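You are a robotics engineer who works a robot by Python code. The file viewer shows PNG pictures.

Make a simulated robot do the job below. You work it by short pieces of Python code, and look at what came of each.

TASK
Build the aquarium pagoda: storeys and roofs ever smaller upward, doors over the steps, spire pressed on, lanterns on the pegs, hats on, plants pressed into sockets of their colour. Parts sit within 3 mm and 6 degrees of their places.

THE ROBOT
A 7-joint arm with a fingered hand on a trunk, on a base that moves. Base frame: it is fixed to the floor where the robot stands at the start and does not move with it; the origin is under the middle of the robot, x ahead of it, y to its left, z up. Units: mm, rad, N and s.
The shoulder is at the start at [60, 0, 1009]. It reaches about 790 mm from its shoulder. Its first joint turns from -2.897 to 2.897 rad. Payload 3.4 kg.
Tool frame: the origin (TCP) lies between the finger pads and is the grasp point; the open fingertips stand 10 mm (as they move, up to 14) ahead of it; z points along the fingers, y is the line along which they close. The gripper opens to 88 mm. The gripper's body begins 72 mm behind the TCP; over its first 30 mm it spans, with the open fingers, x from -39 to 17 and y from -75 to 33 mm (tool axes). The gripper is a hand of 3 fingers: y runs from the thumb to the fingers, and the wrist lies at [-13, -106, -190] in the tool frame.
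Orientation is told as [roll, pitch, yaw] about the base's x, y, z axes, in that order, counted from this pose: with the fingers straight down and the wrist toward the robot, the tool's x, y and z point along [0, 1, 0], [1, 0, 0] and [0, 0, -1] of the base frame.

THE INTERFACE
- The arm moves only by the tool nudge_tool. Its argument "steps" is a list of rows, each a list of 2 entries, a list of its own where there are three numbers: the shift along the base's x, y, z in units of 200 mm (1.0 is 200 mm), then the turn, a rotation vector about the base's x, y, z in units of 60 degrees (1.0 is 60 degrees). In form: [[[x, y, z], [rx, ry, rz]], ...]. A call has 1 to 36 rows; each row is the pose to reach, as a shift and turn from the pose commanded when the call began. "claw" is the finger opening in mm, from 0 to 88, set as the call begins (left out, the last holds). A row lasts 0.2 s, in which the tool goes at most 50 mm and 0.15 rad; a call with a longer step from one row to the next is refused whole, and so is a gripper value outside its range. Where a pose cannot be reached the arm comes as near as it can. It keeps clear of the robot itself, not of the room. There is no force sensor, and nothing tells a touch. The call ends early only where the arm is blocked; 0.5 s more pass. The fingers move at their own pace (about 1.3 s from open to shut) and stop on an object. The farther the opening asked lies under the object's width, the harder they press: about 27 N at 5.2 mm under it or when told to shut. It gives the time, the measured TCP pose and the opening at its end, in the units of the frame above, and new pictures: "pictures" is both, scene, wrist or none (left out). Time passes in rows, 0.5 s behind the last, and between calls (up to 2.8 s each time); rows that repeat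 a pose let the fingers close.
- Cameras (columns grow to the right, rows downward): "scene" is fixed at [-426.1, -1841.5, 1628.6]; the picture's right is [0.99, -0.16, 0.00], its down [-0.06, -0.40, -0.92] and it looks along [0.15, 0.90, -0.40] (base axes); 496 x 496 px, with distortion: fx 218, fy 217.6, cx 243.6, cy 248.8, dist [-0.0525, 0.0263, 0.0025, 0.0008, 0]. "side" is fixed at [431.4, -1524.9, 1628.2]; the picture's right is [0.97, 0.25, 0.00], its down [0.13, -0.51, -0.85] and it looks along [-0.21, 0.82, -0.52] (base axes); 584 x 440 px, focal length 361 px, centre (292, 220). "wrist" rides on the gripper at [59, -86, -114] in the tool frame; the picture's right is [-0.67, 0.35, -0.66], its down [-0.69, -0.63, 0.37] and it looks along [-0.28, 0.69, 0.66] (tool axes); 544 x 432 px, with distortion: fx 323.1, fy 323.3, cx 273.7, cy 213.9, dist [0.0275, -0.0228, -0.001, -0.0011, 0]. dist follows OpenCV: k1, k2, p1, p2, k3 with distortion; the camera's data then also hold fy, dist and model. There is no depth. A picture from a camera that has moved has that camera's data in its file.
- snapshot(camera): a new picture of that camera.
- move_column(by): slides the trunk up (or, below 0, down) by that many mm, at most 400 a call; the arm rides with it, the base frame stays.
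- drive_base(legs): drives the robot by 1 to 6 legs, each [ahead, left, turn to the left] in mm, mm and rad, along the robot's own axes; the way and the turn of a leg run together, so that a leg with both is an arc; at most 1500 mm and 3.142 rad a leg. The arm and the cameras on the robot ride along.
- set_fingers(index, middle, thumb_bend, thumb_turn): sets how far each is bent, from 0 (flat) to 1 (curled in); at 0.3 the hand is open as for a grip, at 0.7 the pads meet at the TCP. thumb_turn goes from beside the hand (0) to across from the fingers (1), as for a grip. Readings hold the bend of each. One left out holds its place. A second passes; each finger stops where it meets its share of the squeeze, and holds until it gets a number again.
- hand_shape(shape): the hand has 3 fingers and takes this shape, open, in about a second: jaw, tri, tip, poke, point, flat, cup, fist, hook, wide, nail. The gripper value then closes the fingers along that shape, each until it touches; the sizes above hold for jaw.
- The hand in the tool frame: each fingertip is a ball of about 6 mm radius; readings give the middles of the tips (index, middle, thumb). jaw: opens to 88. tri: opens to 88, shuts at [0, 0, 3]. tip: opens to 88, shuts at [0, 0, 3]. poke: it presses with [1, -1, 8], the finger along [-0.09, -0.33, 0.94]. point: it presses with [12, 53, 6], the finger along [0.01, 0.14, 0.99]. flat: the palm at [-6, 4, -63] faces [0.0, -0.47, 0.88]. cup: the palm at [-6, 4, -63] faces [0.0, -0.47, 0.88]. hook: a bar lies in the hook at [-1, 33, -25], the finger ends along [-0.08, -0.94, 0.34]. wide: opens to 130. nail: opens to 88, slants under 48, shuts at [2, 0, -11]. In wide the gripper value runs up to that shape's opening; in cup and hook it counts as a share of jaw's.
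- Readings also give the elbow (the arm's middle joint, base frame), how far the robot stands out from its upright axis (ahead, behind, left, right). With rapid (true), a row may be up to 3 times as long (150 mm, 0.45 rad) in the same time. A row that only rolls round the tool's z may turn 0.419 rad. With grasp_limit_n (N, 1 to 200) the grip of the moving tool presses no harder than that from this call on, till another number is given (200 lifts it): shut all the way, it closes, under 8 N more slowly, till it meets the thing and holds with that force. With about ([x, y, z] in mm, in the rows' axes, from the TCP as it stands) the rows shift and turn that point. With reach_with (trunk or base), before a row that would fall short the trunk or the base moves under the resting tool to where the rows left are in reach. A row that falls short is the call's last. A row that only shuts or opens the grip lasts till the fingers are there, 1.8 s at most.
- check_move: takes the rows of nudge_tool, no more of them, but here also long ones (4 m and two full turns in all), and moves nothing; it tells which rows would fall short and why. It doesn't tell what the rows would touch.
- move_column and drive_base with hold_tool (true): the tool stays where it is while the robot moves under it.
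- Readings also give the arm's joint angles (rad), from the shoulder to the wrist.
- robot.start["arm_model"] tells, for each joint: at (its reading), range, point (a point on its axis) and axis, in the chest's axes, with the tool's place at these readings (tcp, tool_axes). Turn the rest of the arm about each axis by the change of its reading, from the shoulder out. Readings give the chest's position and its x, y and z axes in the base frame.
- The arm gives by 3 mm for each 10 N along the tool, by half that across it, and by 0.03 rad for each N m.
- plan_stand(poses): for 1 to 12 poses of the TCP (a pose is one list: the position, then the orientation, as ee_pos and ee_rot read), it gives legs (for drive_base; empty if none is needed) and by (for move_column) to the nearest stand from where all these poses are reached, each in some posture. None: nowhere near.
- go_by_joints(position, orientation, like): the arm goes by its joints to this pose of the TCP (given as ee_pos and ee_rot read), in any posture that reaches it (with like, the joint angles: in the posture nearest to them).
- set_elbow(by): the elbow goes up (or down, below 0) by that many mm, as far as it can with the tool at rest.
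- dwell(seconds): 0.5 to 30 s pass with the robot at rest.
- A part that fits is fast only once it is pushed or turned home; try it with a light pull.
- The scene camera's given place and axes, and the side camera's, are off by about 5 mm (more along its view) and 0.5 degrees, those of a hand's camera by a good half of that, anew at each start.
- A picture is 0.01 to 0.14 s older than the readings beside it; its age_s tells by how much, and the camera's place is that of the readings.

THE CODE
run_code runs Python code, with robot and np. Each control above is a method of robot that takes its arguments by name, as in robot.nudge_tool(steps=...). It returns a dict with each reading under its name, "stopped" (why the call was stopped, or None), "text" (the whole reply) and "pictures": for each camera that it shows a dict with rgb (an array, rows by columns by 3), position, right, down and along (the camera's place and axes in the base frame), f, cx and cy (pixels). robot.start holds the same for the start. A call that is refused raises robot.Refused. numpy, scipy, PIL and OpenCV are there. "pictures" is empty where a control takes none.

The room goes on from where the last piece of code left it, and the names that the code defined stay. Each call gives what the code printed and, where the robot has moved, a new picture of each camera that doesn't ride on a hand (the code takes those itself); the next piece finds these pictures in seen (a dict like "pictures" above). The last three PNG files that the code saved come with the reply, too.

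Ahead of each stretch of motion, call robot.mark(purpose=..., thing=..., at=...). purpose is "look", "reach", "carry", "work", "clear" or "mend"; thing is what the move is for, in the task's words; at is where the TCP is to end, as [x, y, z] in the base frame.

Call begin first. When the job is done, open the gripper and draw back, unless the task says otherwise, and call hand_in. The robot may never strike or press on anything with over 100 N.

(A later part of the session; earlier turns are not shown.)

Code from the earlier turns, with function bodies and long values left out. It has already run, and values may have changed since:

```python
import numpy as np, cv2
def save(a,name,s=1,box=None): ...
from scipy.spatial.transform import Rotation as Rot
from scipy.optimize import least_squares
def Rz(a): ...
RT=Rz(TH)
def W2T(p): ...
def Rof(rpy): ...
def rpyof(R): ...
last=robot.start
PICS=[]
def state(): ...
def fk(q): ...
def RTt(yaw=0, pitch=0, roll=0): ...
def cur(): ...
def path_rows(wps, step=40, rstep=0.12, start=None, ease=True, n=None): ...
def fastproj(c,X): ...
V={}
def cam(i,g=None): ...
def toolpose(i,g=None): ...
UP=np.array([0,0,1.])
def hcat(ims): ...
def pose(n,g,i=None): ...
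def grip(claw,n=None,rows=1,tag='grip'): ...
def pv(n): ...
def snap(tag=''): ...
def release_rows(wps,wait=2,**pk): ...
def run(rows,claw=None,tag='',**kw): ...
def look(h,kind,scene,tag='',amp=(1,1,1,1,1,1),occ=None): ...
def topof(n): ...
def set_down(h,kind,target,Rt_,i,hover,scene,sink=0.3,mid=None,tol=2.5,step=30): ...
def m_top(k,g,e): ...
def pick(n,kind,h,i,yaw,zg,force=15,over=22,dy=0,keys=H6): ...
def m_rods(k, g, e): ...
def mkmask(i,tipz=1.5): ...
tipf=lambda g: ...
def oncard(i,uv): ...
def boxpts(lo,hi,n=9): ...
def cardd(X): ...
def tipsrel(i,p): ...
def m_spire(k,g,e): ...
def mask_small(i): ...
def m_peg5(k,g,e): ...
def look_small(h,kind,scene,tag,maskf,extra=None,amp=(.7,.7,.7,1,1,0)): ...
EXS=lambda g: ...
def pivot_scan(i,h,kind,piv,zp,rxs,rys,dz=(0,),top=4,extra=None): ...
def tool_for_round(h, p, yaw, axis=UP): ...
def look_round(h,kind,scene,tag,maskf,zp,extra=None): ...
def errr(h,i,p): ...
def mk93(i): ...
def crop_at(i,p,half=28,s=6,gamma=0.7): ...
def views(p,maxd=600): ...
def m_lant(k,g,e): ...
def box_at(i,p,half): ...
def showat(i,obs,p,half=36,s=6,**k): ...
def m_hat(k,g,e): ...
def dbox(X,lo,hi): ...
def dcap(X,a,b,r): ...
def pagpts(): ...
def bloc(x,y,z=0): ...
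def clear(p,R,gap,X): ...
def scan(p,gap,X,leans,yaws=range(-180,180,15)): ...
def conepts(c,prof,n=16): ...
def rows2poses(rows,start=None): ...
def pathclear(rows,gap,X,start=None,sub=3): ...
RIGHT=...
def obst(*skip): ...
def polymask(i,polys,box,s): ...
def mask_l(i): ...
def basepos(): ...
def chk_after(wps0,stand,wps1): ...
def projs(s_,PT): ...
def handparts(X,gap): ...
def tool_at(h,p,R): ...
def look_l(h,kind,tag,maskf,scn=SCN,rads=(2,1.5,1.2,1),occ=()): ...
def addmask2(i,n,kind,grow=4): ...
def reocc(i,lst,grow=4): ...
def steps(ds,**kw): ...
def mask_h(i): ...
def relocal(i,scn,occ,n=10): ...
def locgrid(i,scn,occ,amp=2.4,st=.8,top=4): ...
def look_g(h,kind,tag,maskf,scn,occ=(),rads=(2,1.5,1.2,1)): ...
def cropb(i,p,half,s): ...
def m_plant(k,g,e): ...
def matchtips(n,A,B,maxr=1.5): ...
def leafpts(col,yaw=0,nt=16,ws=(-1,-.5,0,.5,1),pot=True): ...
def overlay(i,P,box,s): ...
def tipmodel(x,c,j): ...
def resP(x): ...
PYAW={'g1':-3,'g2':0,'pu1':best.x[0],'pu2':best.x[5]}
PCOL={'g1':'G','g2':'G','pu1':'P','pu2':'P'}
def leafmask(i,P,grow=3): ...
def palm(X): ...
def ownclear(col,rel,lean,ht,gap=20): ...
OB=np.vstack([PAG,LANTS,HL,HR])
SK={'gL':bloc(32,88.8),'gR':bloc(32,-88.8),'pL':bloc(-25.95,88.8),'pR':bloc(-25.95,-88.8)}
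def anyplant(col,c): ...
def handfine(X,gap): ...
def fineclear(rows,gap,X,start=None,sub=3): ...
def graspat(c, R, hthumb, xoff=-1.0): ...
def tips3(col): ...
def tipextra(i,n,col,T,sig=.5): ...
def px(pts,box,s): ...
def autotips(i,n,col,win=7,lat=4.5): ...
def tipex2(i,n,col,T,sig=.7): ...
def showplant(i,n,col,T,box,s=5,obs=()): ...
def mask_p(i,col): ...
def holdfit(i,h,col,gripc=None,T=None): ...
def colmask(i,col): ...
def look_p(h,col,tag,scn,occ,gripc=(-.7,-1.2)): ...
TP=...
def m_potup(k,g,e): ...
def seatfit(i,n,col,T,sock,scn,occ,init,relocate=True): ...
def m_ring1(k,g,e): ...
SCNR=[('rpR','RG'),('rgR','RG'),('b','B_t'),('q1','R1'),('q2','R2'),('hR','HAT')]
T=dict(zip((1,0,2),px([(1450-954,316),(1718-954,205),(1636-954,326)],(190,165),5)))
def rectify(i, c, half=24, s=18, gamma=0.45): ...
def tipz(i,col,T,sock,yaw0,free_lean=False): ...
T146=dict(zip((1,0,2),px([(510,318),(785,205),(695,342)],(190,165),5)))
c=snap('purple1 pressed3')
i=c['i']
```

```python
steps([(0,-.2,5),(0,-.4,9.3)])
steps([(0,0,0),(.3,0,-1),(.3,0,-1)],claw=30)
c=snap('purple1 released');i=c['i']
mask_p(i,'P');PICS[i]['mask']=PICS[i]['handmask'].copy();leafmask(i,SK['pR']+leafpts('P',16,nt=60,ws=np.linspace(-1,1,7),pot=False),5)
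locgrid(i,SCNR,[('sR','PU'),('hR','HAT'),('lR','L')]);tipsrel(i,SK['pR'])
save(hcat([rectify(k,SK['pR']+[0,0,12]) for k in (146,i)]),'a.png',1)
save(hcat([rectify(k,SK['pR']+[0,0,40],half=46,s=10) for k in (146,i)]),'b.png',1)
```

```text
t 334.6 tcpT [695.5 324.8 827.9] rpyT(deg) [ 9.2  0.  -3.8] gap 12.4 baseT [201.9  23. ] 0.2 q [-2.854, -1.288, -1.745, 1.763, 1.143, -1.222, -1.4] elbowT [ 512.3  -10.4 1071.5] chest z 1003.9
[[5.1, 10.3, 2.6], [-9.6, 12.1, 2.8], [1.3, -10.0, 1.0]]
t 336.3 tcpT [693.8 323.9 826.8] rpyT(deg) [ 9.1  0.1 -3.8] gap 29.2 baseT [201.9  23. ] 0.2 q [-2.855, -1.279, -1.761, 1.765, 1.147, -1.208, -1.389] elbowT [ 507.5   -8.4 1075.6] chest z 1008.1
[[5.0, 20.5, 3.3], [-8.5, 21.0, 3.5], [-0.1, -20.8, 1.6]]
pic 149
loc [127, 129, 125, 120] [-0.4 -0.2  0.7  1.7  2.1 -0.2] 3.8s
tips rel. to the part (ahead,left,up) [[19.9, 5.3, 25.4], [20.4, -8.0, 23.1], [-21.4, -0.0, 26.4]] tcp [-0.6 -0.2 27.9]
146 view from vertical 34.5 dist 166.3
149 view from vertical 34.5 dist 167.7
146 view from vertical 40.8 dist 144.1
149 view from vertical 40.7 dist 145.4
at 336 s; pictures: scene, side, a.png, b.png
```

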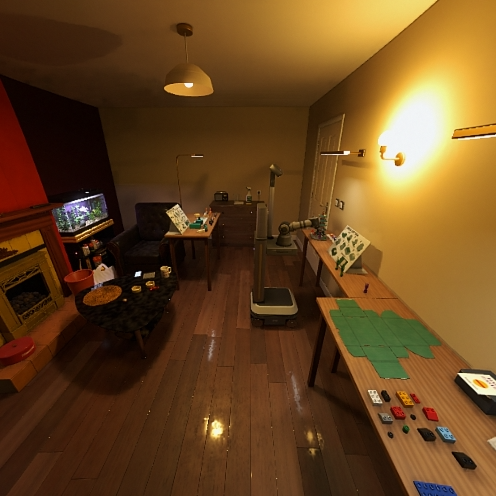

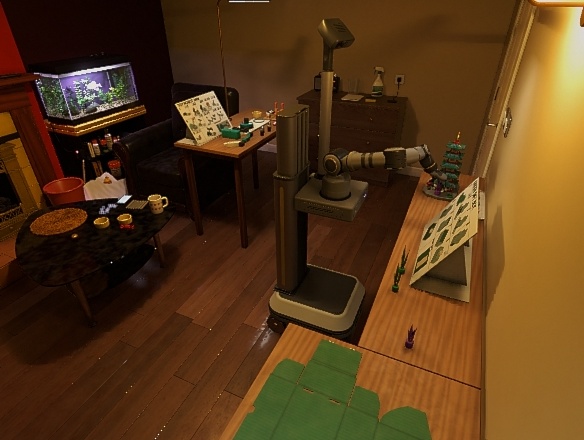

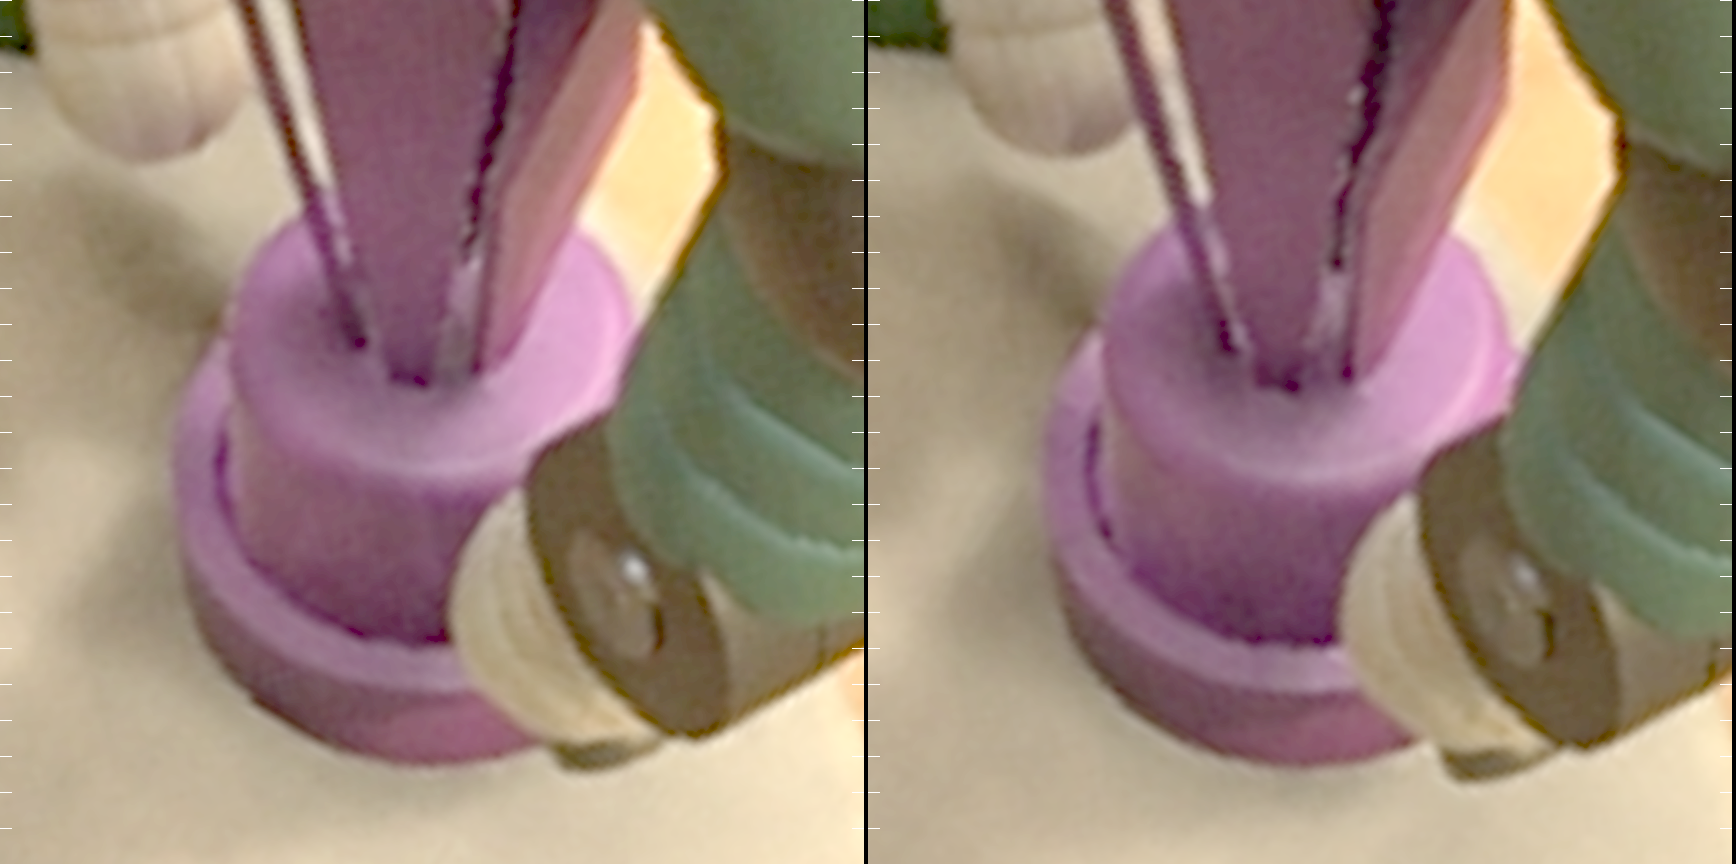

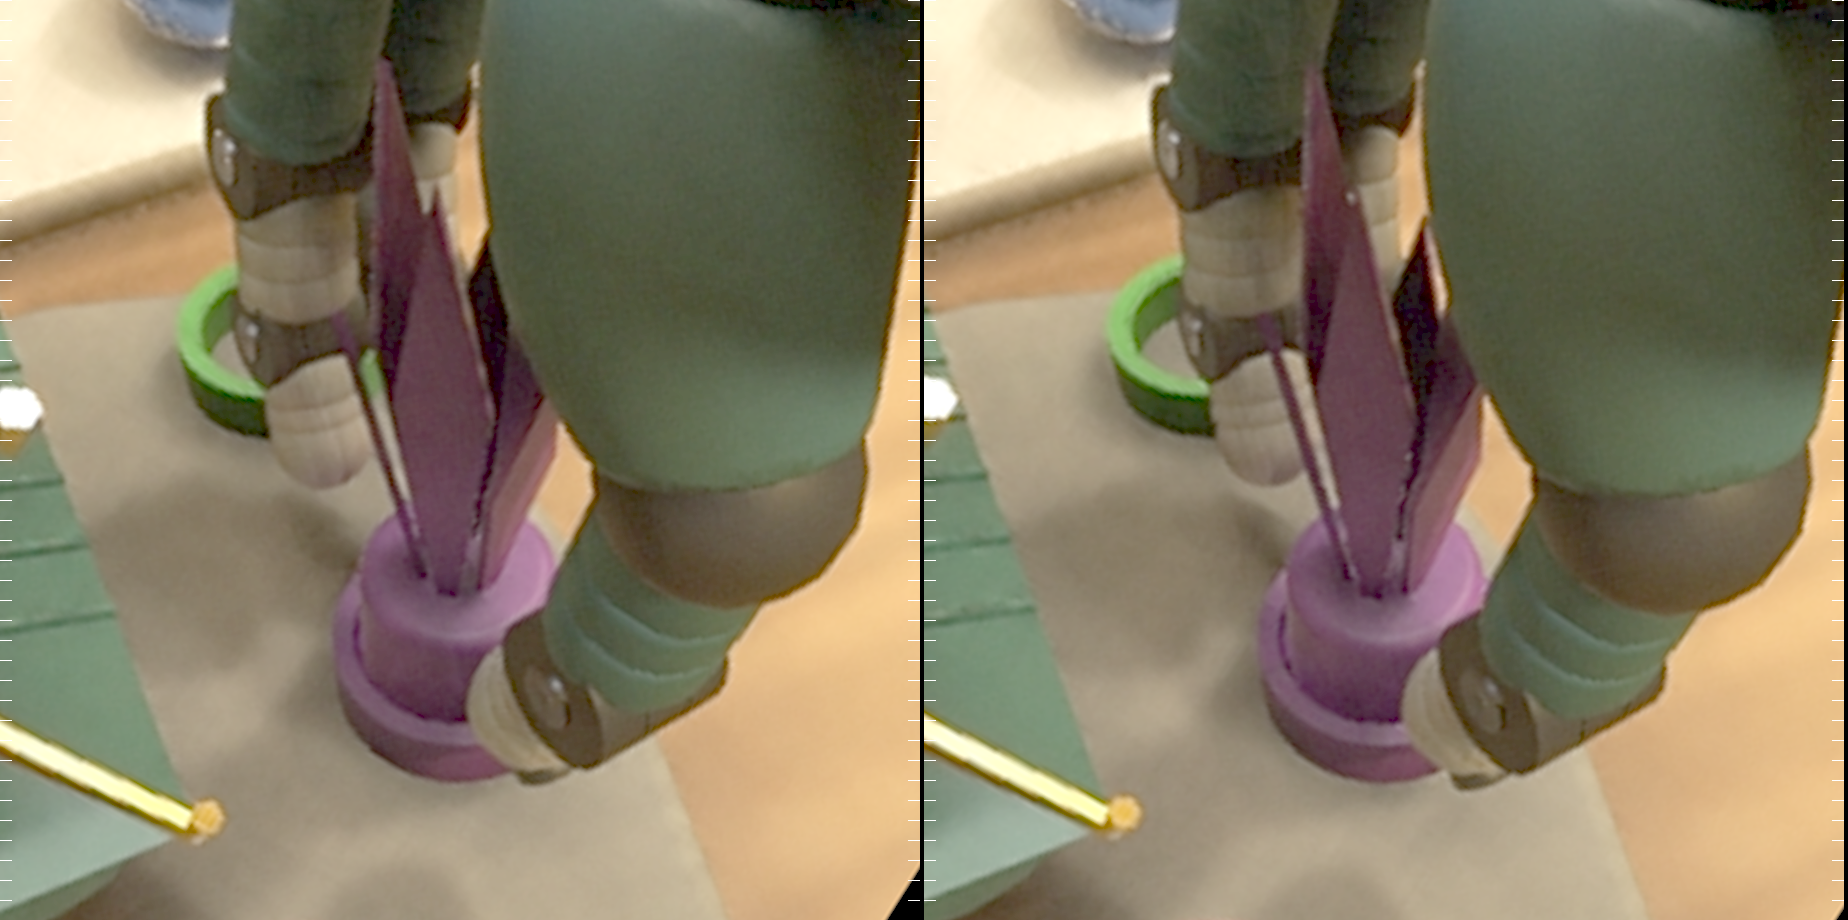

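```python
def rect2(i,c,circles,half=20,s=15):
    im=rectify(i,c,half,s).copy();tp_,Rt=toolpose(i);cp=tp_+Rt@np.array([59,-86,-114])
    cc=cam(i);w=(c-cp)/np.linalg.norm(c-cp);rt=np.cross(w,UP);rt/=np.linalg.norm(rt);up=np.cross(rt,w);D=np.linalg.norm(c-cp)
    a=np.linspace(0,2*np.pi,48,endpoint=False)
    for c0,r,zz,colr in circles:
        P=c0+np.c_[r*np.cos(a),r*np.sin(a),np.full(48,zz)];d=P-cp;P=cp+d*(D/(d@w))[:,None]-c
        for x,y in zip(P@rt,P@up): cv2.circle(im,(int((x+half)*s),int((half-y)*s)),1,colr,-1)
    return im
C=(0,255,255);Y=(255,255,0);W=(255,255,255)
pc=lambda c0,dz=0:[(c0,10.95,19.5+dz,C),(c0,9.45,21+dz,Y)]
s0=SK['pR'];p0=pose('pu1',V)[0]
save(hcat([rect2(136,p0+[0,0,12],pc(p0)+[(p0,10.95,.3,W)]),rect2(137,p0+[0,0,12],pc(p0)+[(p0,10.95,.3,W)]),rect2(149,s0+[0,0,12],pc(s0)+[(s0,14.72,8.44,W),(s0,11.6,8.44,W),(s0,14.72,0,W)])]),'a.png',1)
```

```text
136 view from vertical 28.4 dist 180.9
137 view from vertical 32.1 dist 160.3
149 view from vertical 34.5 dist 167.7
at 336 s; pictures: a.png
```

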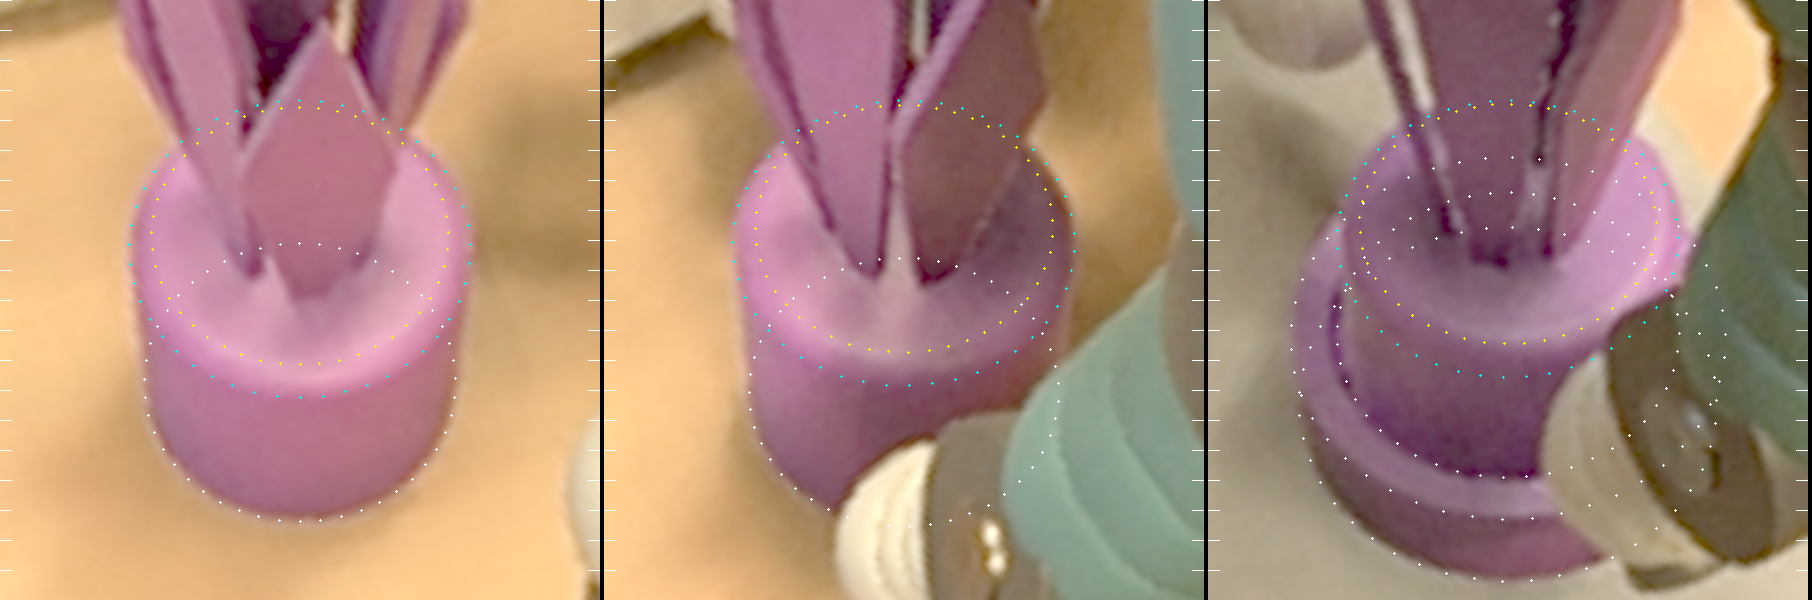

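```python
Rp3=RTt(-4,0,17);tp3=graspat(SK['pR'],Rp3,18.6)
st=toolpose(i);PLR=SK['pR']+[0,0,1.4]+leafpts('P',16)
rows=path_rows([(tp3,Rp3)],start=st,n=2)
m=pathclear(rows,29,OB,start=st);m2=fineclear(rows,29,PLR[PLR[:,2]>830],start=st)
r=robot.check_move(steps=rows);print(r['text'])
if m[0]>10 and m2[0]>1.5 and 'every row' in r['text']:
    run(rows)
    grip(14,1.5)
    c=snap('purple1 pull grip');i1=c['i']
    steps([(0,0,1.5),(0,0,3),(0,0,4.5)])
    c=snap('purple1 pull');i2=c['i']
    for k in(i1,i2):
        mask_p(k,'P');PICS[k]['mask']=PICS[k]['handmask'].copy();leafmask(k,SK['pR']+leafpts('P',16,nt=60,ws=np.linspace(-1,1,7),pot=False),5)
        locgrid(k,SCNR,[('sR','PU'),('hR','HAT'),('lR','L')]);tipsrel(k,SK['pR'])
    save(hcat([rectify(k,SK['pR']+[0,0,40],half=46,s=10) for k in (i1,i2)]),'b.png',1)
```

```text
clearance 20t 20t
fine clearance 5p 4p
every row is in reach
fingertips at the last pose, as now bent (base frame): [[764.0, 197.0, 818.0], [760.0, 184.0, 813.0], [722.0, 202.0, 817.0]]
t 337.1 tcpT [695.1 324.4 819.3] rpyT(deg) [16.7 -0.1 -4.2] gap 29.8 baseT [201.9  23. ] 0.2 q [-2.787, -1.257, -1.799, 1.841, 1.091, -1.061, -1.255] elbowT [ 502.4  -24.4 1077.4] chest z 1005.7
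t 338.5 tcpT [696.  323.6 819.8] rpyT(deg) [16.7 -0.1 -4.2] gap 14.9 baseT [201.9  23. ] 0.2 q [-2.786, -1.255, -1.799, 1.841, 1.093, -1.061, -1.257] elbowT [ 503.8  -27.5 1079.9] chest z 1005.7
[[5.7, 13.6, 3.9], [-9.1, 14.5, 4.1], [-0.5, -16.6, 3.3]] [0.62, 0.62, 0.62, 1.0]
pic 150
t 339.6 tcpT [694.4 324.9 822.2] rpyT(deg) [16.7 -0.1 -4.2] gap 17.4 baseT [201.9  23. ] 0.2 q [-2.789, -1.251, -1.794, 1.836, 1.101, -1.065, -1.262] elbowT [ 504.6  -26.6 1082.1] chest z 1005.7
[[4.8, 14.3, 3.3], [-9.1, 14.5, 4.1], [0.4, -16.5, 2.2]]
pic 151
loc [123, 126, 116, 117] [ 0.2 -0.2 -0.4 -0.9 -2.4 -0.4] 3.7s
tips rel. to the part (ahead,left,up) [[14.3, 6.7, 18.6], [15.2, -7.4, 14.2], [-15.9, 0.6, 17.2]] tcp [ 0.7  0.2 20.6]
loc [131, 123, 131, 134] [ 0.5  1.6 -0.3 -0.8 -1.  -0.2] 3.6s
tips rel. to the part (ahead,left,up) [[15.2, 6.9, 21.5], [15.5, -6.2, 16.7], [-15.6, 2.4, 21.1]] tcp [ 0.9  1.4 23.2]
150 view from vertical 40.0 dist 138.8
151 view from vertical 39.4 dist 140.9
at 340 s; pictures: scene, side, b.png
```

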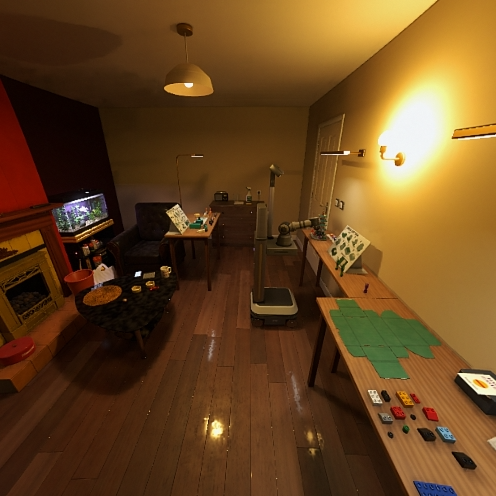

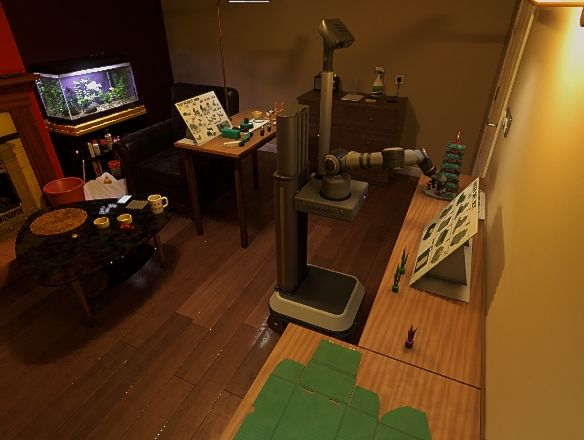

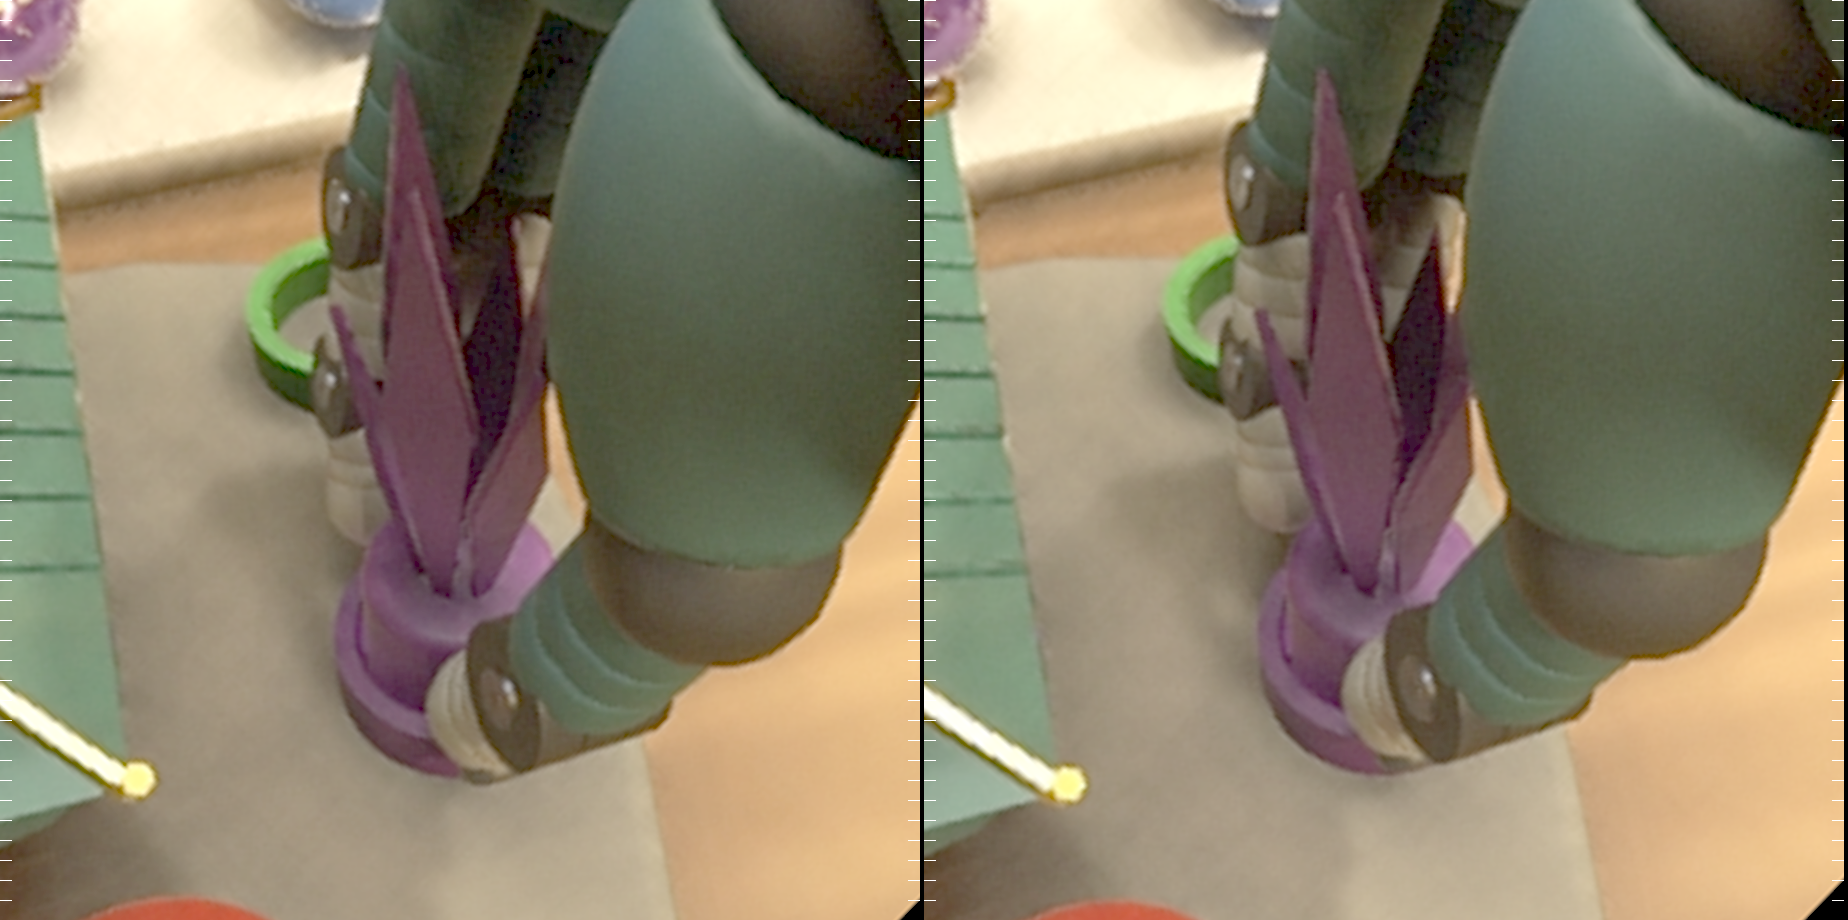

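```python
import inspect
print(SK,PYAW,PCOL, RIGHT.keys())
print(cur())
```

```text
{'gL': array([766.3, 496.3, 799.6]), 'gR': array([752.9, 319.2, 799.6]), 'pL': array([708.6, 500.7, 799.6]), 'pR': array([695.2, 323.6, 799.6])} {'g1': -3, 'g2': 0, 'pu1': np.float64(-8.70594218943649), 'pu2': np.float64(-0.4018121494836678)} {'g1': 'G', 'g2': 'G', 'pu1': 'P', 'pu2': 'P'} dict_keys(['g1', 'g2', 'pu1', 'pu2'])
(array([694.4, 324.9, 822.2]), array([[ 0.1,  1. ,  0. ],
       [ 1. , -0.1,  0.3],
       [ 0.3,  0. , -1. ]]))
at 340 s; pictures: none, as the robot has not moved
```

```python
RIGHT.pop('pu1',None)
P1=SK['pR']+[0,0,1.4]+leafpts('P',16,nt=30)
OB2=np.vstack([OB,P1])
p,R=cur();print(p,np.degrees(rpyof(R)))
for k in['pu2','g2','g1']:
    print(k,pose(k,V)[0] if k+'.x' in V else None)
c2=pose('pu2',V)[0]
print('ownclear purple', [(y,ln,ownclear('P',PYAW['pu2']-y,ln,17.5)) for y in(10,15,20,25,30) for ln in(-15,-20,-25)])
print('pick scan yaws -45..60')
for ln in(-10,-15,-20,-25):
    print(ln,[ '%d:%.0f%s'%(y,*[(c[0],c[1][0]) for c in [clear(graspat(c2,RTt(y,0,ln),17.5),RTt(y,0,ln),36,obst('pu2'))]][0]) for y in range(-45,61,15)])
print('place scan')
for ln in(-5,-10,-15,-20,-25):
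    print(ln,[ '%d:%.0f%s'%(y,*[(c[0],c[1][0]) for c in [clear(graspat(SK['pL'],RTt(y,0,ln),18.5),RTt(y,0,ln),30,OB2)]][0]) for y in range(-45,46,10)])
```

```text
[694.4 324.9 822.2] [16.7 -0.1 -4.2]
pu2 [ 715.8 -658.6  781.6]
g2 [ 635.5 -442.9  781.6]
g1 [ 639.  -338.1  781.6]
ownclear purple [(10, -15, (np.float64(0.13195775764100795), 'palm')), (10, -20, (np.float64(1.70172646355471), 'palm')), (10, -25, (np.float64(3.661958204524404), 'palm')), (15, -15, (np.float64(0.398083587078506), 'palm')), (15, -20, (np.float64(2.025943286152677), 'palm')), (15, -25, (np.float64(4.042448620206898), 'palm')), (20, -15, (np.float64(0.6920896097499931), 'palm')), (20, -20, (np.float64(2.3766595062120826), 'palm')), (20, -25, (np.float64(4.468586867969879), 'palm')), (25, -15, (np.float64(1.0117382622972928), 'palm')), (25, -20, (np.float64(2.751205961530056), 'palm')), (25, -25, (np.float64(4.241366947643528), 'palm')), (30, -15, (np.float64(1.3545968254653789), 'palm')), (30, -20, (np.float64(2.668972182918308), 'palm')), (30, -25, (np.float64(3.847980177404461), 'palm'))]
pick scan yaws -45..60
-10 ['-45:85c', '-30:74c', '-15:78c', '0:99c', '15:128c', '30:160c', '45:172b', '60:169b']
-15 ['-45:83c', '-30:67c', '-15:68c', '0:88c', '15:119c', '30:153c', '45:164b', '60:162b']
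-20 ['-45:81c', '-30:60c', '-15:60c', '0:79c', '15:111c', '30:146c', '45:155b', '60:156b']
-25 ['-45:80c', '-30:53c', '-15:50c', '0:71c', '15:104c', '30:141c', '45:148b', '60:149b']
place scan
-5 ['-45:1m', '-35:2b', '-25:5b', '-15:9b', '-5:11b', '5:9b', '15:5b', '25:1b', '35:-4r', '45:-11r']
-10 ['-45:3m', '-35:6m', '-25:11m', '-15:15m', '-5:18b', '5:14b', '15:11t', '25:6b', '35:2b', '45:-3r']
-15 ['-45:4m', '-35:8m', '-25:12m', '-15:17m', '-5:21t', '5:16t', '15:12t', '25:8t', '35:6t', '45:3b']
-20 ['-45:6m', '-35:10m', '-25:14m', '-15:18m', '-5:22t', '5:17t', '15:13t', '25:9t', '35:6t', '45:6t']
-25 ['-45:7m', '-35:11m', '-25:15m', '-15:20m', '-5:23t', '5:18t', '15:14t', '25:9t', '35:6t', '45:5t']
at 340 s; pictures: none, as the robot has not moved
```

```python
p,R=cur();state()
print([(ln,ht,round(ownclear('P',-25,ln,ht)[0],1)) for ln in(-10,-15,-20,-25,-28) for ht in(16,24.2,27)])
Rp=RTt(22,0,-26);tgt=graspat(c2,Rp,15.8);print(tgt)
STAND=(210,-345);d=np.array([STAND[0]-basepos()[0],STAND[1]-basepos()[1],0])
high=np.array([655,-585,945.])
w0=[(p-R@[14,0,30],R),(p-R@[28,0,75],R),(np.array([640,200,935.]),RTt(-4,0,10)),(np.array([635,20,950.]),RTt(5,0,-3)),(high-d,RTt(18,0,-20))]
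w1=[(tgt-Rp@[-26,0,80],Rp),(tgt-Rp@[-14,0,30],Rp)]
rows=release_rows(w0);print(len(rows))
fineclear(rows[:8],32,P1);pathclear(rows,34,np.vstack([OB,obst()]))
chk_after(w0,STAND,w1+[(tgt,Rp)])
print(w1)
```

```text
t 339.6 tcpT [694.4 324.9 822.2] rpyT(deg) [16.7 -0.1 -4.2] gap 17.4 baseT [201.9  23. ] 0.2 q [-2.789, -1.251, -1.794, 1.836, 1.101, -1.065, -1.262] elbowT [ 504.6  -26.6 1082.1] chest z 1005.7
[(-10, 16, np.float64(-1.7)), (-10, 24.2, np.float64(5.5)), (-10, 27, np.float64(4.1)), (-15, 16, np.float64(-0.3)), (-15, 24.2, np.float64(5.5)), (-15, 27, np.float64(4.0)), (-20, 16, np.float64(1.5)), (-20, 24.2, np.float64(5.0)), (-20, 27, np.float64(4.0)), (-25, 16, np.float64(3.1)), (-25, 24.2, np.float64(4.6)), (-25, 27, np.float64(4.0)), (-28, 16, np.float64(4.0)), (-28, 24.2, np.float64(4.4)), (-28, 27, np.float64(3.9))]
[ 715.  -656.7  799.9]
19
fine clearance 4p 4p 4i 10i 28i 51i 81i 116i
clearance 18t 18t 23t 41t 70i 97i 124i 154i 130m 108m 92m 86m 86m 85m 84m 82m 80m 77m 76m
would fall short: row 15, 16, 17, 18, 19, 20, 21 (row 15: joint 2, 7 at its end (1 is at the shoulder); short by 40.0 mm and 0.07 rad; another posture of the arm reaches the last pose; with reach_with the robot looks for a place from which the rows are in reach)
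fingertips at the last pose, as now bent (base frame): [[659.0, -403.0, 796.0], [661.0, -416.0, 801.0], [629.0, -414.0, 799.0]]
[(array([ 693.2, -602.5,  860.4]), array([[-0.3,  0.9,  0.2],
       [ 0.8,  0.4, -0.4],
       [-0.4,  0. , -0.9]])), (array([ 705.4, -632.8,  820.7]), array([[-0.3,  0.9,  0.2],
       [ 0.8,  0.4, -0.4],
       [-0.4,  0. , -0.9]]))]
at 340 s; pictures: scene, side
```

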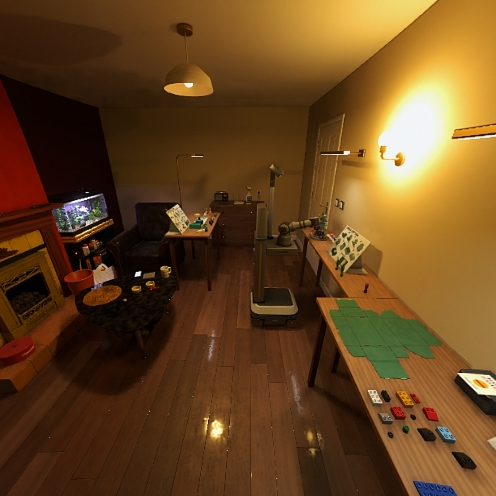

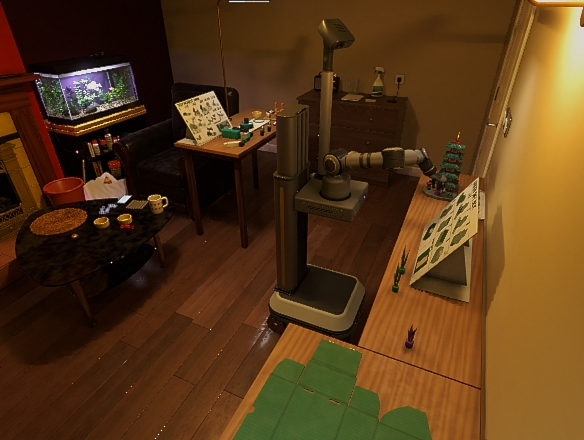

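```python
print(robot.start['arm_model'])
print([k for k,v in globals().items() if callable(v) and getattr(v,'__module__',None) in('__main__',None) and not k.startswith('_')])
print(last['text'])
```

```text
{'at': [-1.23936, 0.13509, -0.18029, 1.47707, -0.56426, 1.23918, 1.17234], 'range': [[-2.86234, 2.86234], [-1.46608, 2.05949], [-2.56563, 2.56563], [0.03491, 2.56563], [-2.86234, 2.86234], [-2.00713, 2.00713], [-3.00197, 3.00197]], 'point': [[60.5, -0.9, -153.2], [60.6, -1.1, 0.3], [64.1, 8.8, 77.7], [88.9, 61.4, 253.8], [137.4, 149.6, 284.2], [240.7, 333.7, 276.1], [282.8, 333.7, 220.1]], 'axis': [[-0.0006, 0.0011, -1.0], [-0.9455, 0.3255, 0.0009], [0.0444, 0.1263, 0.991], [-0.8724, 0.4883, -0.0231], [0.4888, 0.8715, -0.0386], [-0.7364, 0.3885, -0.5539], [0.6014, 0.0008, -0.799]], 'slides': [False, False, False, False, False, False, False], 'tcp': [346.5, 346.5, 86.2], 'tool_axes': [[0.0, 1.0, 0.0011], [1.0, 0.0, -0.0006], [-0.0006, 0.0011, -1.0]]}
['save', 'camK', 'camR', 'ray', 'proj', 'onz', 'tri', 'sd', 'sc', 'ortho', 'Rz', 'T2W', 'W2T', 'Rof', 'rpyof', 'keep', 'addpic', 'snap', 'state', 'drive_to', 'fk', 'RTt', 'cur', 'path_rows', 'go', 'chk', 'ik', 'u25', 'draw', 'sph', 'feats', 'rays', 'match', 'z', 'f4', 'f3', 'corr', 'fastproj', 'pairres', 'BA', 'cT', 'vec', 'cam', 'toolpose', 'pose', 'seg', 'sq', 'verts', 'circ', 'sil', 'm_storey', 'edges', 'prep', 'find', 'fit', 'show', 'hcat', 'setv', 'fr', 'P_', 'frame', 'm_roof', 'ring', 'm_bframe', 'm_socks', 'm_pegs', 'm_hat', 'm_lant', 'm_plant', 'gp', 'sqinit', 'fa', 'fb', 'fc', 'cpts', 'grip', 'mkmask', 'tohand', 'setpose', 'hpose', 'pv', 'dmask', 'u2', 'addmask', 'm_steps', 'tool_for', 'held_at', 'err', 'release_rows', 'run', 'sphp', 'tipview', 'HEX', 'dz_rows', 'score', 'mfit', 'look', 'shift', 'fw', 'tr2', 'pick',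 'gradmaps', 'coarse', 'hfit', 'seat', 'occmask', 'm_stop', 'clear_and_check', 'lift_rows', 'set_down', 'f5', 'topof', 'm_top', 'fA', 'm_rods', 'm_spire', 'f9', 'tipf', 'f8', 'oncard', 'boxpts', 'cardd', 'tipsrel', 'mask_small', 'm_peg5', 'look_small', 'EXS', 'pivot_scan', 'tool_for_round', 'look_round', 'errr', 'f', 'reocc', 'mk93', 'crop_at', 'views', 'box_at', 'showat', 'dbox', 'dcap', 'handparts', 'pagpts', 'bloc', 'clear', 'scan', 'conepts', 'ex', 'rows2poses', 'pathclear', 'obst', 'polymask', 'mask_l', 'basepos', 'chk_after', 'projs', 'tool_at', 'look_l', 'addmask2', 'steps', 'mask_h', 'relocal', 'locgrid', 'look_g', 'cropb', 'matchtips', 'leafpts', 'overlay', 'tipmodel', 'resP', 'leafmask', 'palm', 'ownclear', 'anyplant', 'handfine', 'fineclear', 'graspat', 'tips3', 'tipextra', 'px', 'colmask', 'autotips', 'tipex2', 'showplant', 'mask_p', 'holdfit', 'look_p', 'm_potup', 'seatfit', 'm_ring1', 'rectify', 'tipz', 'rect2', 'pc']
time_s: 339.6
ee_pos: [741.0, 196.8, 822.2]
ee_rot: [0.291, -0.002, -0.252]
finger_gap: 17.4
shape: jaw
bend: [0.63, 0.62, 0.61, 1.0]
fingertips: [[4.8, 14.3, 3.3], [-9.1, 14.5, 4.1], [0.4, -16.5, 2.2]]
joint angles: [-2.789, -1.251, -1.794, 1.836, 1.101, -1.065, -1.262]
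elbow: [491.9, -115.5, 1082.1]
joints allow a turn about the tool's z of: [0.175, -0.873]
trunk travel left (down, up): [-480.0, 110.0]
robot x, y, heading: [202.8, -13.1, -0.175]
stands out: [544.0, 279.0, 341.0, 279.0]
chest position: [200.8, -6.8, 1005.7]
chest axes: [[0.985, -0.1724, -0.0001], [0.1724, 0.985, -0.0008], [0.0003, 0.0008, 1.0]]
at 340 s; pictures: none, as the robot has not moved
```

```python
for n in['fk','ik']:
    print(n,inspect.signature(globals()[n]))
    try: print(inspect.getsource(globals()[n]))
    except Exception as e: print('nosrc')
for i in sorted(PICS):
    if i>=128:
        r=PICS[i]['read'];x,y,h=r['robot x, y, heading'];print(i,W2T([x,y,0])[:2].round(),W2T(r['ee_pos']).round(),np.degrees(rpyof(RT.T@Rof(r['ee_rot']))).round(),np.array(r['joint angles']).round(2),W2T(r['elbow']).round(),r['chest position'][2])
```

```text
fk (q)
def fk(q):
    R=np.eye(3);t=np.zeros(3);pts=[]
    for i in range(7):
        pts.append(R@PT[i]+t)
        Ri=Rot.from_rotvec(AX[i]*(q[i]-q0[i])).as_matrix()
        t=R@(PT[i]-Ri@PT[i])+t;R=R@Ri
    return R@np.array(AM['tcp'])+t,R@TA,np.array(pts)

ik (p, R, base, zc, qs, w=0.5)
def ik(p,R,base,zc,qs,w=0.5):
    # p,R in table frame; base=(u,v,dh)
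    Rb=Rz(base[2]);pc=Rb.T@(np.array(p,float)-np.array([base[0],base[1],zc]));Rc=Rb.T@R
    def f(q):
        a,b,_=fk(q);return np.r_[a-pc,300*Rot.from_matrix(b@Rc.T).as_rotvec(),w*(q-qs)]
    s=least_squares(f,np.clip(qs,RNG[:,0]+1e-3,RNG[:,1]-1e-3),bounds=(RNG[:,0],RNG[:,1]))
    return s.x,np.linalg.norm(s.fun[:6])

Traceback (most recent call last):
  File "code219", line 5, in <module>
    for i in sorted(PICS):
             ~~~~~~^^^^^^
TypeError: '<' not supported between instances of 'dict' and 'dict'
at 340 s; pictures: none, as the robot has not moved
```

```python
for c in PICS[100:]:
    r=c['read'];x,y,h=r['robot x, y, heading'];print(c['i'],W2T([x,y,0])[:2].round(),W2T(r['ee_pos']).round(),np.degrees(rpyof(RT.T@Rof(r['ee_rot']))).round(),np.array(r['joint angles']).round(2),W2T(r['elbow']).round(),r['chest position'][2])
qc=np.array(last['joint angles']);print(fk(qc)[0]+[*basepos()[:2],1005.7],fk(qc)[2]+[*basepos()[:2],1005.7])
```

```text
100 [224. 305.] [647. 363. 854.] [  4.  -1. -67.] [-0.8  0.3 -0.4  2.1 -0.8  0.9  2.2] [ 360.  373. 1247.] 1006.9
101 [224. 305.] [649. 365. 844.] [  4.  -1. -67.] [-0.8  0.3 -0.4  2.1 -0.8  0.8  2.2] [ 367.  382. 1240.] 1006.9
102 [224. 305.] [650. 365. 834.] [  4.  -1. -67.] [-0.8  0.3 -0.4  2.1 -0.8  0.8  2.2] [ 372.  388. 1239.] 1006.9
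103 [224. 305.] [650. 365. 830.] [  4.  -1. -67.] [-0.8  0.4 -0.4  2.1 -0.8  0.8  2.2] [ 376.  388. 1237.] 1006.9
104 [224. 305.] [607. 327. 944.] [  5.   1. -52.] [-0.8 -0.3 -0.4  2.4 -0.9  1.   1.8] [ 269.  267. 1267.] 1006.9
105 [ 228. -344.] [ 609. -330.  945.] [  5.   0. -53.] [-0.8 -0.3 -0.4  2.4 -0.9  1.   1.8] [ 269. -383. 1267.] 1006.6
106 [ 228. -344.] [ 810. -671.  844.] [  2.   0. -38.] [ 0.3  0.9 -0.4  1.2  0.5  0.5 -0.2] [ 491. -429. 1143.] 1006.4
107 [ 228. -344.] [ 813. -672.  809.] [  8.   0. -38.] [ 0.5  1.  -0.2  1.2  0.6  0.4 -0.3] [ 488. -456. 1127.] 1006.4
108 [ 228. -344.] [ 813. -672.  809.] [  8.   0. -38.] [ 0.5  1.  -0.2  1.2  0.6  0.4 -0.3] [ 488. -456. 1127.] 1006.4
109 [ 228. -344.] [ 592. -351.  959.] [  8.  -0. -85.] [-1.1 -0.2 -0.7  2.3 -0.8  1.3  2.3] [ 287. -384. 1265.] 1005.5
110 [234. 494.] [598. 483. 960.] [  8.  -0. -85.] [-1.1 -0.2 -0.7  2.3 -0.8  1.3  2.3] [ 297.  447. 1266.] 1006.5
111 [234. 493.] [656. 467. 854.] [   5.    0. -106.] [-0.9  0.5 -0.7  2.  -0.3  1.1  2.2] [ 403.  586. 1226.] 1006.5
112 [234. 493.] [659. 468. 841.] [   6.    0. -106.] [-0.9  0.5 -0.7  2.  -0.3  1.   2.3] [ 407.  595. 1221.] 1006.5
113 [234. 493.] [658. 467. 834.] [   6.    0. -106.] [-0.9  0.5 -0.7  2.  -0.3  1.   2.3] [ 413.  594. 1216.] 1006.5
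114 [234. 493.] [657. 468. 827.] [   6.    0. -106.] [-0.9  0.6 -0.7  2.  -0.3  1.   2.3] [ 413.  594. 1214.] 1006.5
115 [234. 493.] [591. 457. 905.] [  3.   0. -82.] [-1.1 -0.1 -0.8  2.4 -0.8  1.1  2.2] [ 309.  468. 1270.] 1006.5
116 [234. 493.] [631. -22. 820.] [  2.  -0. -62.] [-1.6 -1.2 -2.1  1.2 -1.4  0.7  0.8] [ 323.  246. 1090.] 1005.6
117 [234. 493.] [630. -21. 801.] [  2.   0. -62.] [-1.6 -1.2 -2.1  1.2 -1.5  0.7  0.8] [ 326.  244. 1083.] 1005.6
118 [234. 493.] [630. -21. 799.] [  2.   0. -62.] [-1.6 -1.2 -2.1  1.2 -1.5  0.7  0.8] [ 328.  242. 1081.] 1005.7
119 [234. 493.] [626. -16. 825.] [  2.   0. -62.] [-1.6 -1.1 -2.1  1.3 -1.4  0.7  0.8] [ 321.  244. 1097.] 1005.6
120 [234. 493.] [657. 467. 864.] [   2.   -2. -106.] [-0.9  0.6 -0.8  1.9 -0.3  1.1  2.1] [ 405.  599. 1216.] 1006.0
121 [234. 493.] [659. 468. 854.] [   2.   -2. -106.] [-0.9  0.6 -0.8  1.9 -0.3  1.1  2.2] [ 415.  604. 1215.] 1006.0
122 [234. 493.] [658. 469. 849.] [   2.   -2. -106.] [-0.9  0.6 -0.8  1.9 -0.3  1.1  2.2] [ 414.  605. 1212.] 1006.0
123 [234. 493.] [658. 468. 845.] [   2.   -2. -106.] [-0.9  0.6 -0.8  1.9 -0.3  1.1  2.2] [ 417.  605. 1211.] 1006.0
124 [234. 493.] [593. 449. 938.] [  3.   1. -70.] [-1.2 -0.4 -0.8  2.4 -1.   1.2  2.1] [ 286.  406. 1256.] 1006.1
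125 [ 230. -328.] [ 586. -373.  938.] [  3.   1. -70.] [-1.2 -0.4 -0.8  2.4 -1.   1.2  2.1] [ 276. -417. 1254.] 1006.4
126 [ 230. -328.] [ 708. -443.  824.] [ 6. -0. 30.] [-1.6 -1.2 -1.8  1.9 -0.9  0.7 -0.4] [ 335. -575. 1094.] 1007.4
127 [ 230. -328.] [ 704. -440.  801.] [ 6. -0. 30.] [-1.6 -1.2 -1.8  1.9 -0.9  0.6 -0.4] [ 337. -578. 1087.] 1007.4
128 [ 230. -328.] [ 705. -441.  800.] [ 6. -0. 30.] [-1.6 -1.2 -1.8  1.9 -0.9  0.6 -0.4] [ 337. -576. 1085.] 1007.4
129 [ 230. -328.] [ 709. -449.  836.] [ 6. -0. 30.] [-1.6 -1.2 -1.8  1.9 -0.9  0.7 -0.5] [ 335. -575. 1097.] 1007.4
130 [224. 300.] [600. 314. 950.] [  4.   0. -57.] [-0.7 -0.3 -0.3  2.4 -0.8  1.   1.9] [ 263.  270. 1265.] 1007.4
131 [224. 299.] [647. 361. 859.] [  3.  -2. -65.] [-0.7  0.3 -0.2  2.1 -0.8  0.9  2.2] [ 368.  358. 1251.] 1006.1
132 [224. 299.] [649. 365. 853.] [  3.  -2. -65.] [-0.7  0.3 -0.2  2.1 -0.8  0.9  2.2] [ 374.  360. 1249.] 1006.1
133 [224. 299.] [648. 366. 847.] [  3.  -2. -65.] [-0.7  0.3 -0.2  2.1 -0.8  0.9  2.2] [ 376.  366. 1249.] 1006.1
134 [224. 299.] [605. 326. 903.] [  7.  -0. -50.] [-0.6 -0.2 -0.3  2.5 -1.   0.8  2. ] [ 271.  280. 1267.] 1006.1
135 [202.  23.] [577.  56. 903.] [  7.  -0. -50.] [-0.6 -0.2 -0.3  2.5 -1.   0.8  2. ] [ 248.    9. 1268.] 1006.1
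136 [202.  23.] [ 633. -193.  823.] [ 22.   0. -24.] [-1.3 -1.  -1.9  2.1 -1.   0.3  0.4] [ 228. -195. 1145.] 1006.4
137 [202.  23.] [ 642. -170.  802.] [ 22.   0. -24.] [-1.5 -0.9 -2.1  2.1 -1.1  0.1  0.6] [ 266. -182. 1163.] 1006.4
138 [202.  23.] [ 641. -170.  802.] [ 22.   0. -24.] [-1.5 -0.9 -2.1  2.1 -1.   0.1  0.6] [ 264. -182. 1165.] 1006.4
139 [202.  23.] [ 639. -165.  829.] [ 22.   0. -24.] [-1.4 -0.8 -2.   2.1 -1.   0.2  0.6] [ 249. -174. 1171.] 1006.4
140 [202.  23.] [695. 322. 837.] [21.  0. -4.] [-2.9 -0.9 -2.1  1.9  1.3 -0.7 -1.1] [ 467.    1. 1163.] 1006.6
141 [202.  23.] [697. 324. 829.] [20.  0. -4.] [-2.9 -0.9 -2.   1.9  1.3 -0.8 -1.1] [ 477.   -2. 1147.] 1006.1
142 [202.  23.] [696. 325. 821.] [20.  0. -4.] [-2.9 -1.  -2.   1.9  1.2 -0.8 -1.1] [ 482.   -1. 1140.] 1007.0
143 [202.  23.] [696. 324. 820.] [20. -0. -4.] [-2.8 -1.  -2.   1.9  1.2 -0.8 -1.1] [ 487.   -7. 1128.] 1006.6
144 [202.  23.] [695. 325. 820.] [19.  0. -4.] [-2.8 -1.  -2.   1.9  1.2 -0.8 -1.1] [ 487.   -9. 1129.] 1006.2
145 [202.  23.] [695. 326. 821.] [19.  0. -4.] [-2.8 -1.  -2.   1.9  1.2 -0.8 -1.1] [ 487.   -8. 1131.] 1006.2
146 [202.  23.] [696. 325. 825.] [ 9.  0. -4.] [-2.9 -1.3 -1.8  1.8  1.1 -1.2 -1.4] [ 513.   -8. 1075.] 1005.1
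147 [202.  23.] [695. 325. 828.] [ 9. -0. -4.] [-2.9 -1.3 -1.8  1.8  1.1 -1.2 -1.4] [ 513.   -9. 1071.] 1008.1
148 [202.  23.] [695. 325. 828.] [ 9. -0. -4.] [-2.9 -1.3 -1.7  1.8  1.1 -1.2 -1.4] [ 513.  -11. 1067.] 1008.4
149 [202.  23.] [694. 324. 827.] [ 9.  0. -4.] [-2.9 -1.3 -1.8  1.8  1.1 -1.2 -1.4] [ 508.   -8. 1076.] 1008.1
150 [202.  23.] [696. 324. 820.] [17. -0. -4.] [-2.8 -1.2 -1.8  1.8  1.1 -1.1 -1.3] [ 504.  -28. 1080.] 1005.7
151 [202.  23.] [694. 325. 822.] [17. -0. -4.] [-2.8 -1.2 -1.8  1.8  1.1 -1.1 -1.3] [ 505.  -27. 1082.] 1005.7
[701.  316.4 823. ] [[ 262.4   22.1  852.5]
 [ 262.5   22.  1006. ]
 [ 332.1   -3.7 1030.5]
 [ 508.3  -33.  1080.5]
 [ 556.7   58.3 1060.8]
 [ 589.3  258.2 1000.7]
 [ 632.9  271.   947.3]]
at 340 s; pictures: none, as the robot has not moved
```

```python
cg=pose('g2',V)[0];print(cg,PYAW['g2'])
print('own',[(y,[round(ownclear('G',PYAW['g2']-y,ln,16.5)[0],1) for ln in(25,28,31,34,37)]) for y in range(-70,21,10)])
print('own at shoulder',[(y,[round(ownclear('G',PYAW['g2']-y,ln,26.5)[0],1) for ln in(15,20,25,28,31,34)]) for y in range(-70,21,10)])
for ln in(28,33):
    print('pick',ln,[ '%d:%.0f%s'%(y,*[(c[0],c[1][0]) for c in [clear(graspat(cg,RTt(y,0,ln),16.5),RTt(y,0,ln),36,obst('g2'))]][0]) for y in range(-75,31,15)])
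for ln in(20,25,28,33,36):
    print('place',ln,[ '%d:%.0f%s'%(y,*[(c[0],c[1][0]) for c in [clear(graspat(SK['gR'],RTt(y,0,ln),17.5),RTt(y,0,ln),30,OB2)]][0]) for y in range(-15,46,5)])
print(pose('q1',V)[0])
```

```text
[ 635.5 -442.9  781.6] 0
own [(-70, [np.float64(0.2), np.float64(1.4), np.float64(4.9), np.float64(8.2), np.float64(8.0)]), (-60, [np.float64(1.2), np.float64(3.3), np.float64(6.6), np.float64(8.2), np.float64(8.2)]), (-50, [np.float64(1.7), np.float64(4.8), np.float64(7.7), np.float64(7.7), np.float64(7.8)]), (-40, [np.float64(1.9), np.float64(5.2), np.float64(7.4), np.float64(7.4), np.float64(7.4)]), (-30, [np.float64(0.6), np.float64(3.7), np.float64(6.6), np.float64(7.3), np.float64(7.2)]), (-20, [np.float64(-0.2), np.float64(2.1), np.float64(5.3), np.float64(7.4), np.float64(7.3)]), (-10, [np.float64(-1.7), np.float64(1.1), np.float64(4.1), np.float64(7.3), np.float64(7.7)]), (0, [np.float64(-2.2), np.float64(0.3), np.float64(3.5), np.float64(6.6), np.float64(7.9)]), (10, [np.float64(-2.9), np.float64(-0.2), np.float64(2.9), np.float64(6.3), np.float64(7.5)]), (20, [np.float64(-3.1), np.float64(-0.3), np.float64(2.8), np.float64(6.2), np.float64(7.3)])]
own at shoulder [(-70, [np.float64(-8.3), np.float64(-3.4), np.float64(1.0), np.float64(4.4), np.float64(4.6), np.float64(4.5)]), (-60, [np.float64(-8.6), np.float64(-3.8), np.float64(0.6), np.float64(4.0), np.float64(4.9), np.float64(4.8)]), (-50, [np.float64(-9.1), np.float64(-3.8), np.float64(0.8), np.float64(4.0), np.float64(5.1), np.float64(5.0)]), (-40, [np.float64(-9.2), np.float64(-3.8), np.float64(0.8), np.float64(4.2), np.float64(4.6), np.float64(4.6)]), (-30, [np.float64(-9.3), np.float64(-3.6), np.float64(0.6), np.float64(3.6), np.float64(4.5), np.float64(4.4)]), (-20, [np.float64(-8.8),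 np.float64(-3.7), np.float64(1.1), np.float64(2.6), np.float64(4.5), np.float64(4.5)]), (-10, [np.float64(-8.5), np.float64(-3.6), np.float64(1.4), np.float64(2.7), np.float64(3.9), np.float64(4.7)]), (0, [np.float64(-7.8), np.float64(-3.1), np.float64(1.8), np.float64(3.1), np.float64(3.9), np.float64(5.1)]), (10, [np.float64(-6.9), np.float64(-2.2), np.float64(2.9), np.float64(3.7), np.float64(4.5), np.float64(5.1)]), (20, [np.float64(-5.8), np.float64(-1.3), np.float64(3.2), np.float64(4.7), np.float64(4.9), np.float64(4.9)])]
pick 28 ['-75:22c', '-60:38c', '-45:50i', '-30:44i', '-15:38i', '0:33i', '15:29i', '30:24i']
pick 33 ['-75:29c', '-60:47t', '-45:51i', '-30:45i', '-15:39i', '0:33i', '15:29i', '30:24i']
place 20 ['-15:-2c', '-10:1t', '-5:3t', '0:6t', '5:9t', '10:12t', '15:13i', '20:11i', '25:8i', '30:6i', '35:3i', '40:1i', '45:-1i']
place 25 ['-15:-0t', '-10:2t', '-5:5t', '0:8t', '5:12t', '10:14t', '15:15i', '20:12i', '25:10i', '30:7i', '35:5i', '40:3i', '45:0i']
place 28 ['-15:0t', '-10:3t', '-5:7t', '0:10t', '5:13t', '10:14t', '15:16i', '20:13i', '25:11i', '30:8i', '35:6i', '40:4i', '45:1i']
place 33 ['-15:3t', '-10:6t', '-5:10t', '0:11t', '5:13t', '10:15t', '15:17i', '20:15i', '25:12i', '30:10i', '35:7i', '40:5i', '45:3i']
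place 36 ['-15:4t', '-10:8t', '-5:10t', '0:11t', '5:13t', '10:15t', '15:18t', '20:15i', '25:13i', '30:11i', '35:8i', '40:6i', '45:4i']
[727.5 408.8 831.8]
at 340 s; pictures: none, as the robot has not moved
```

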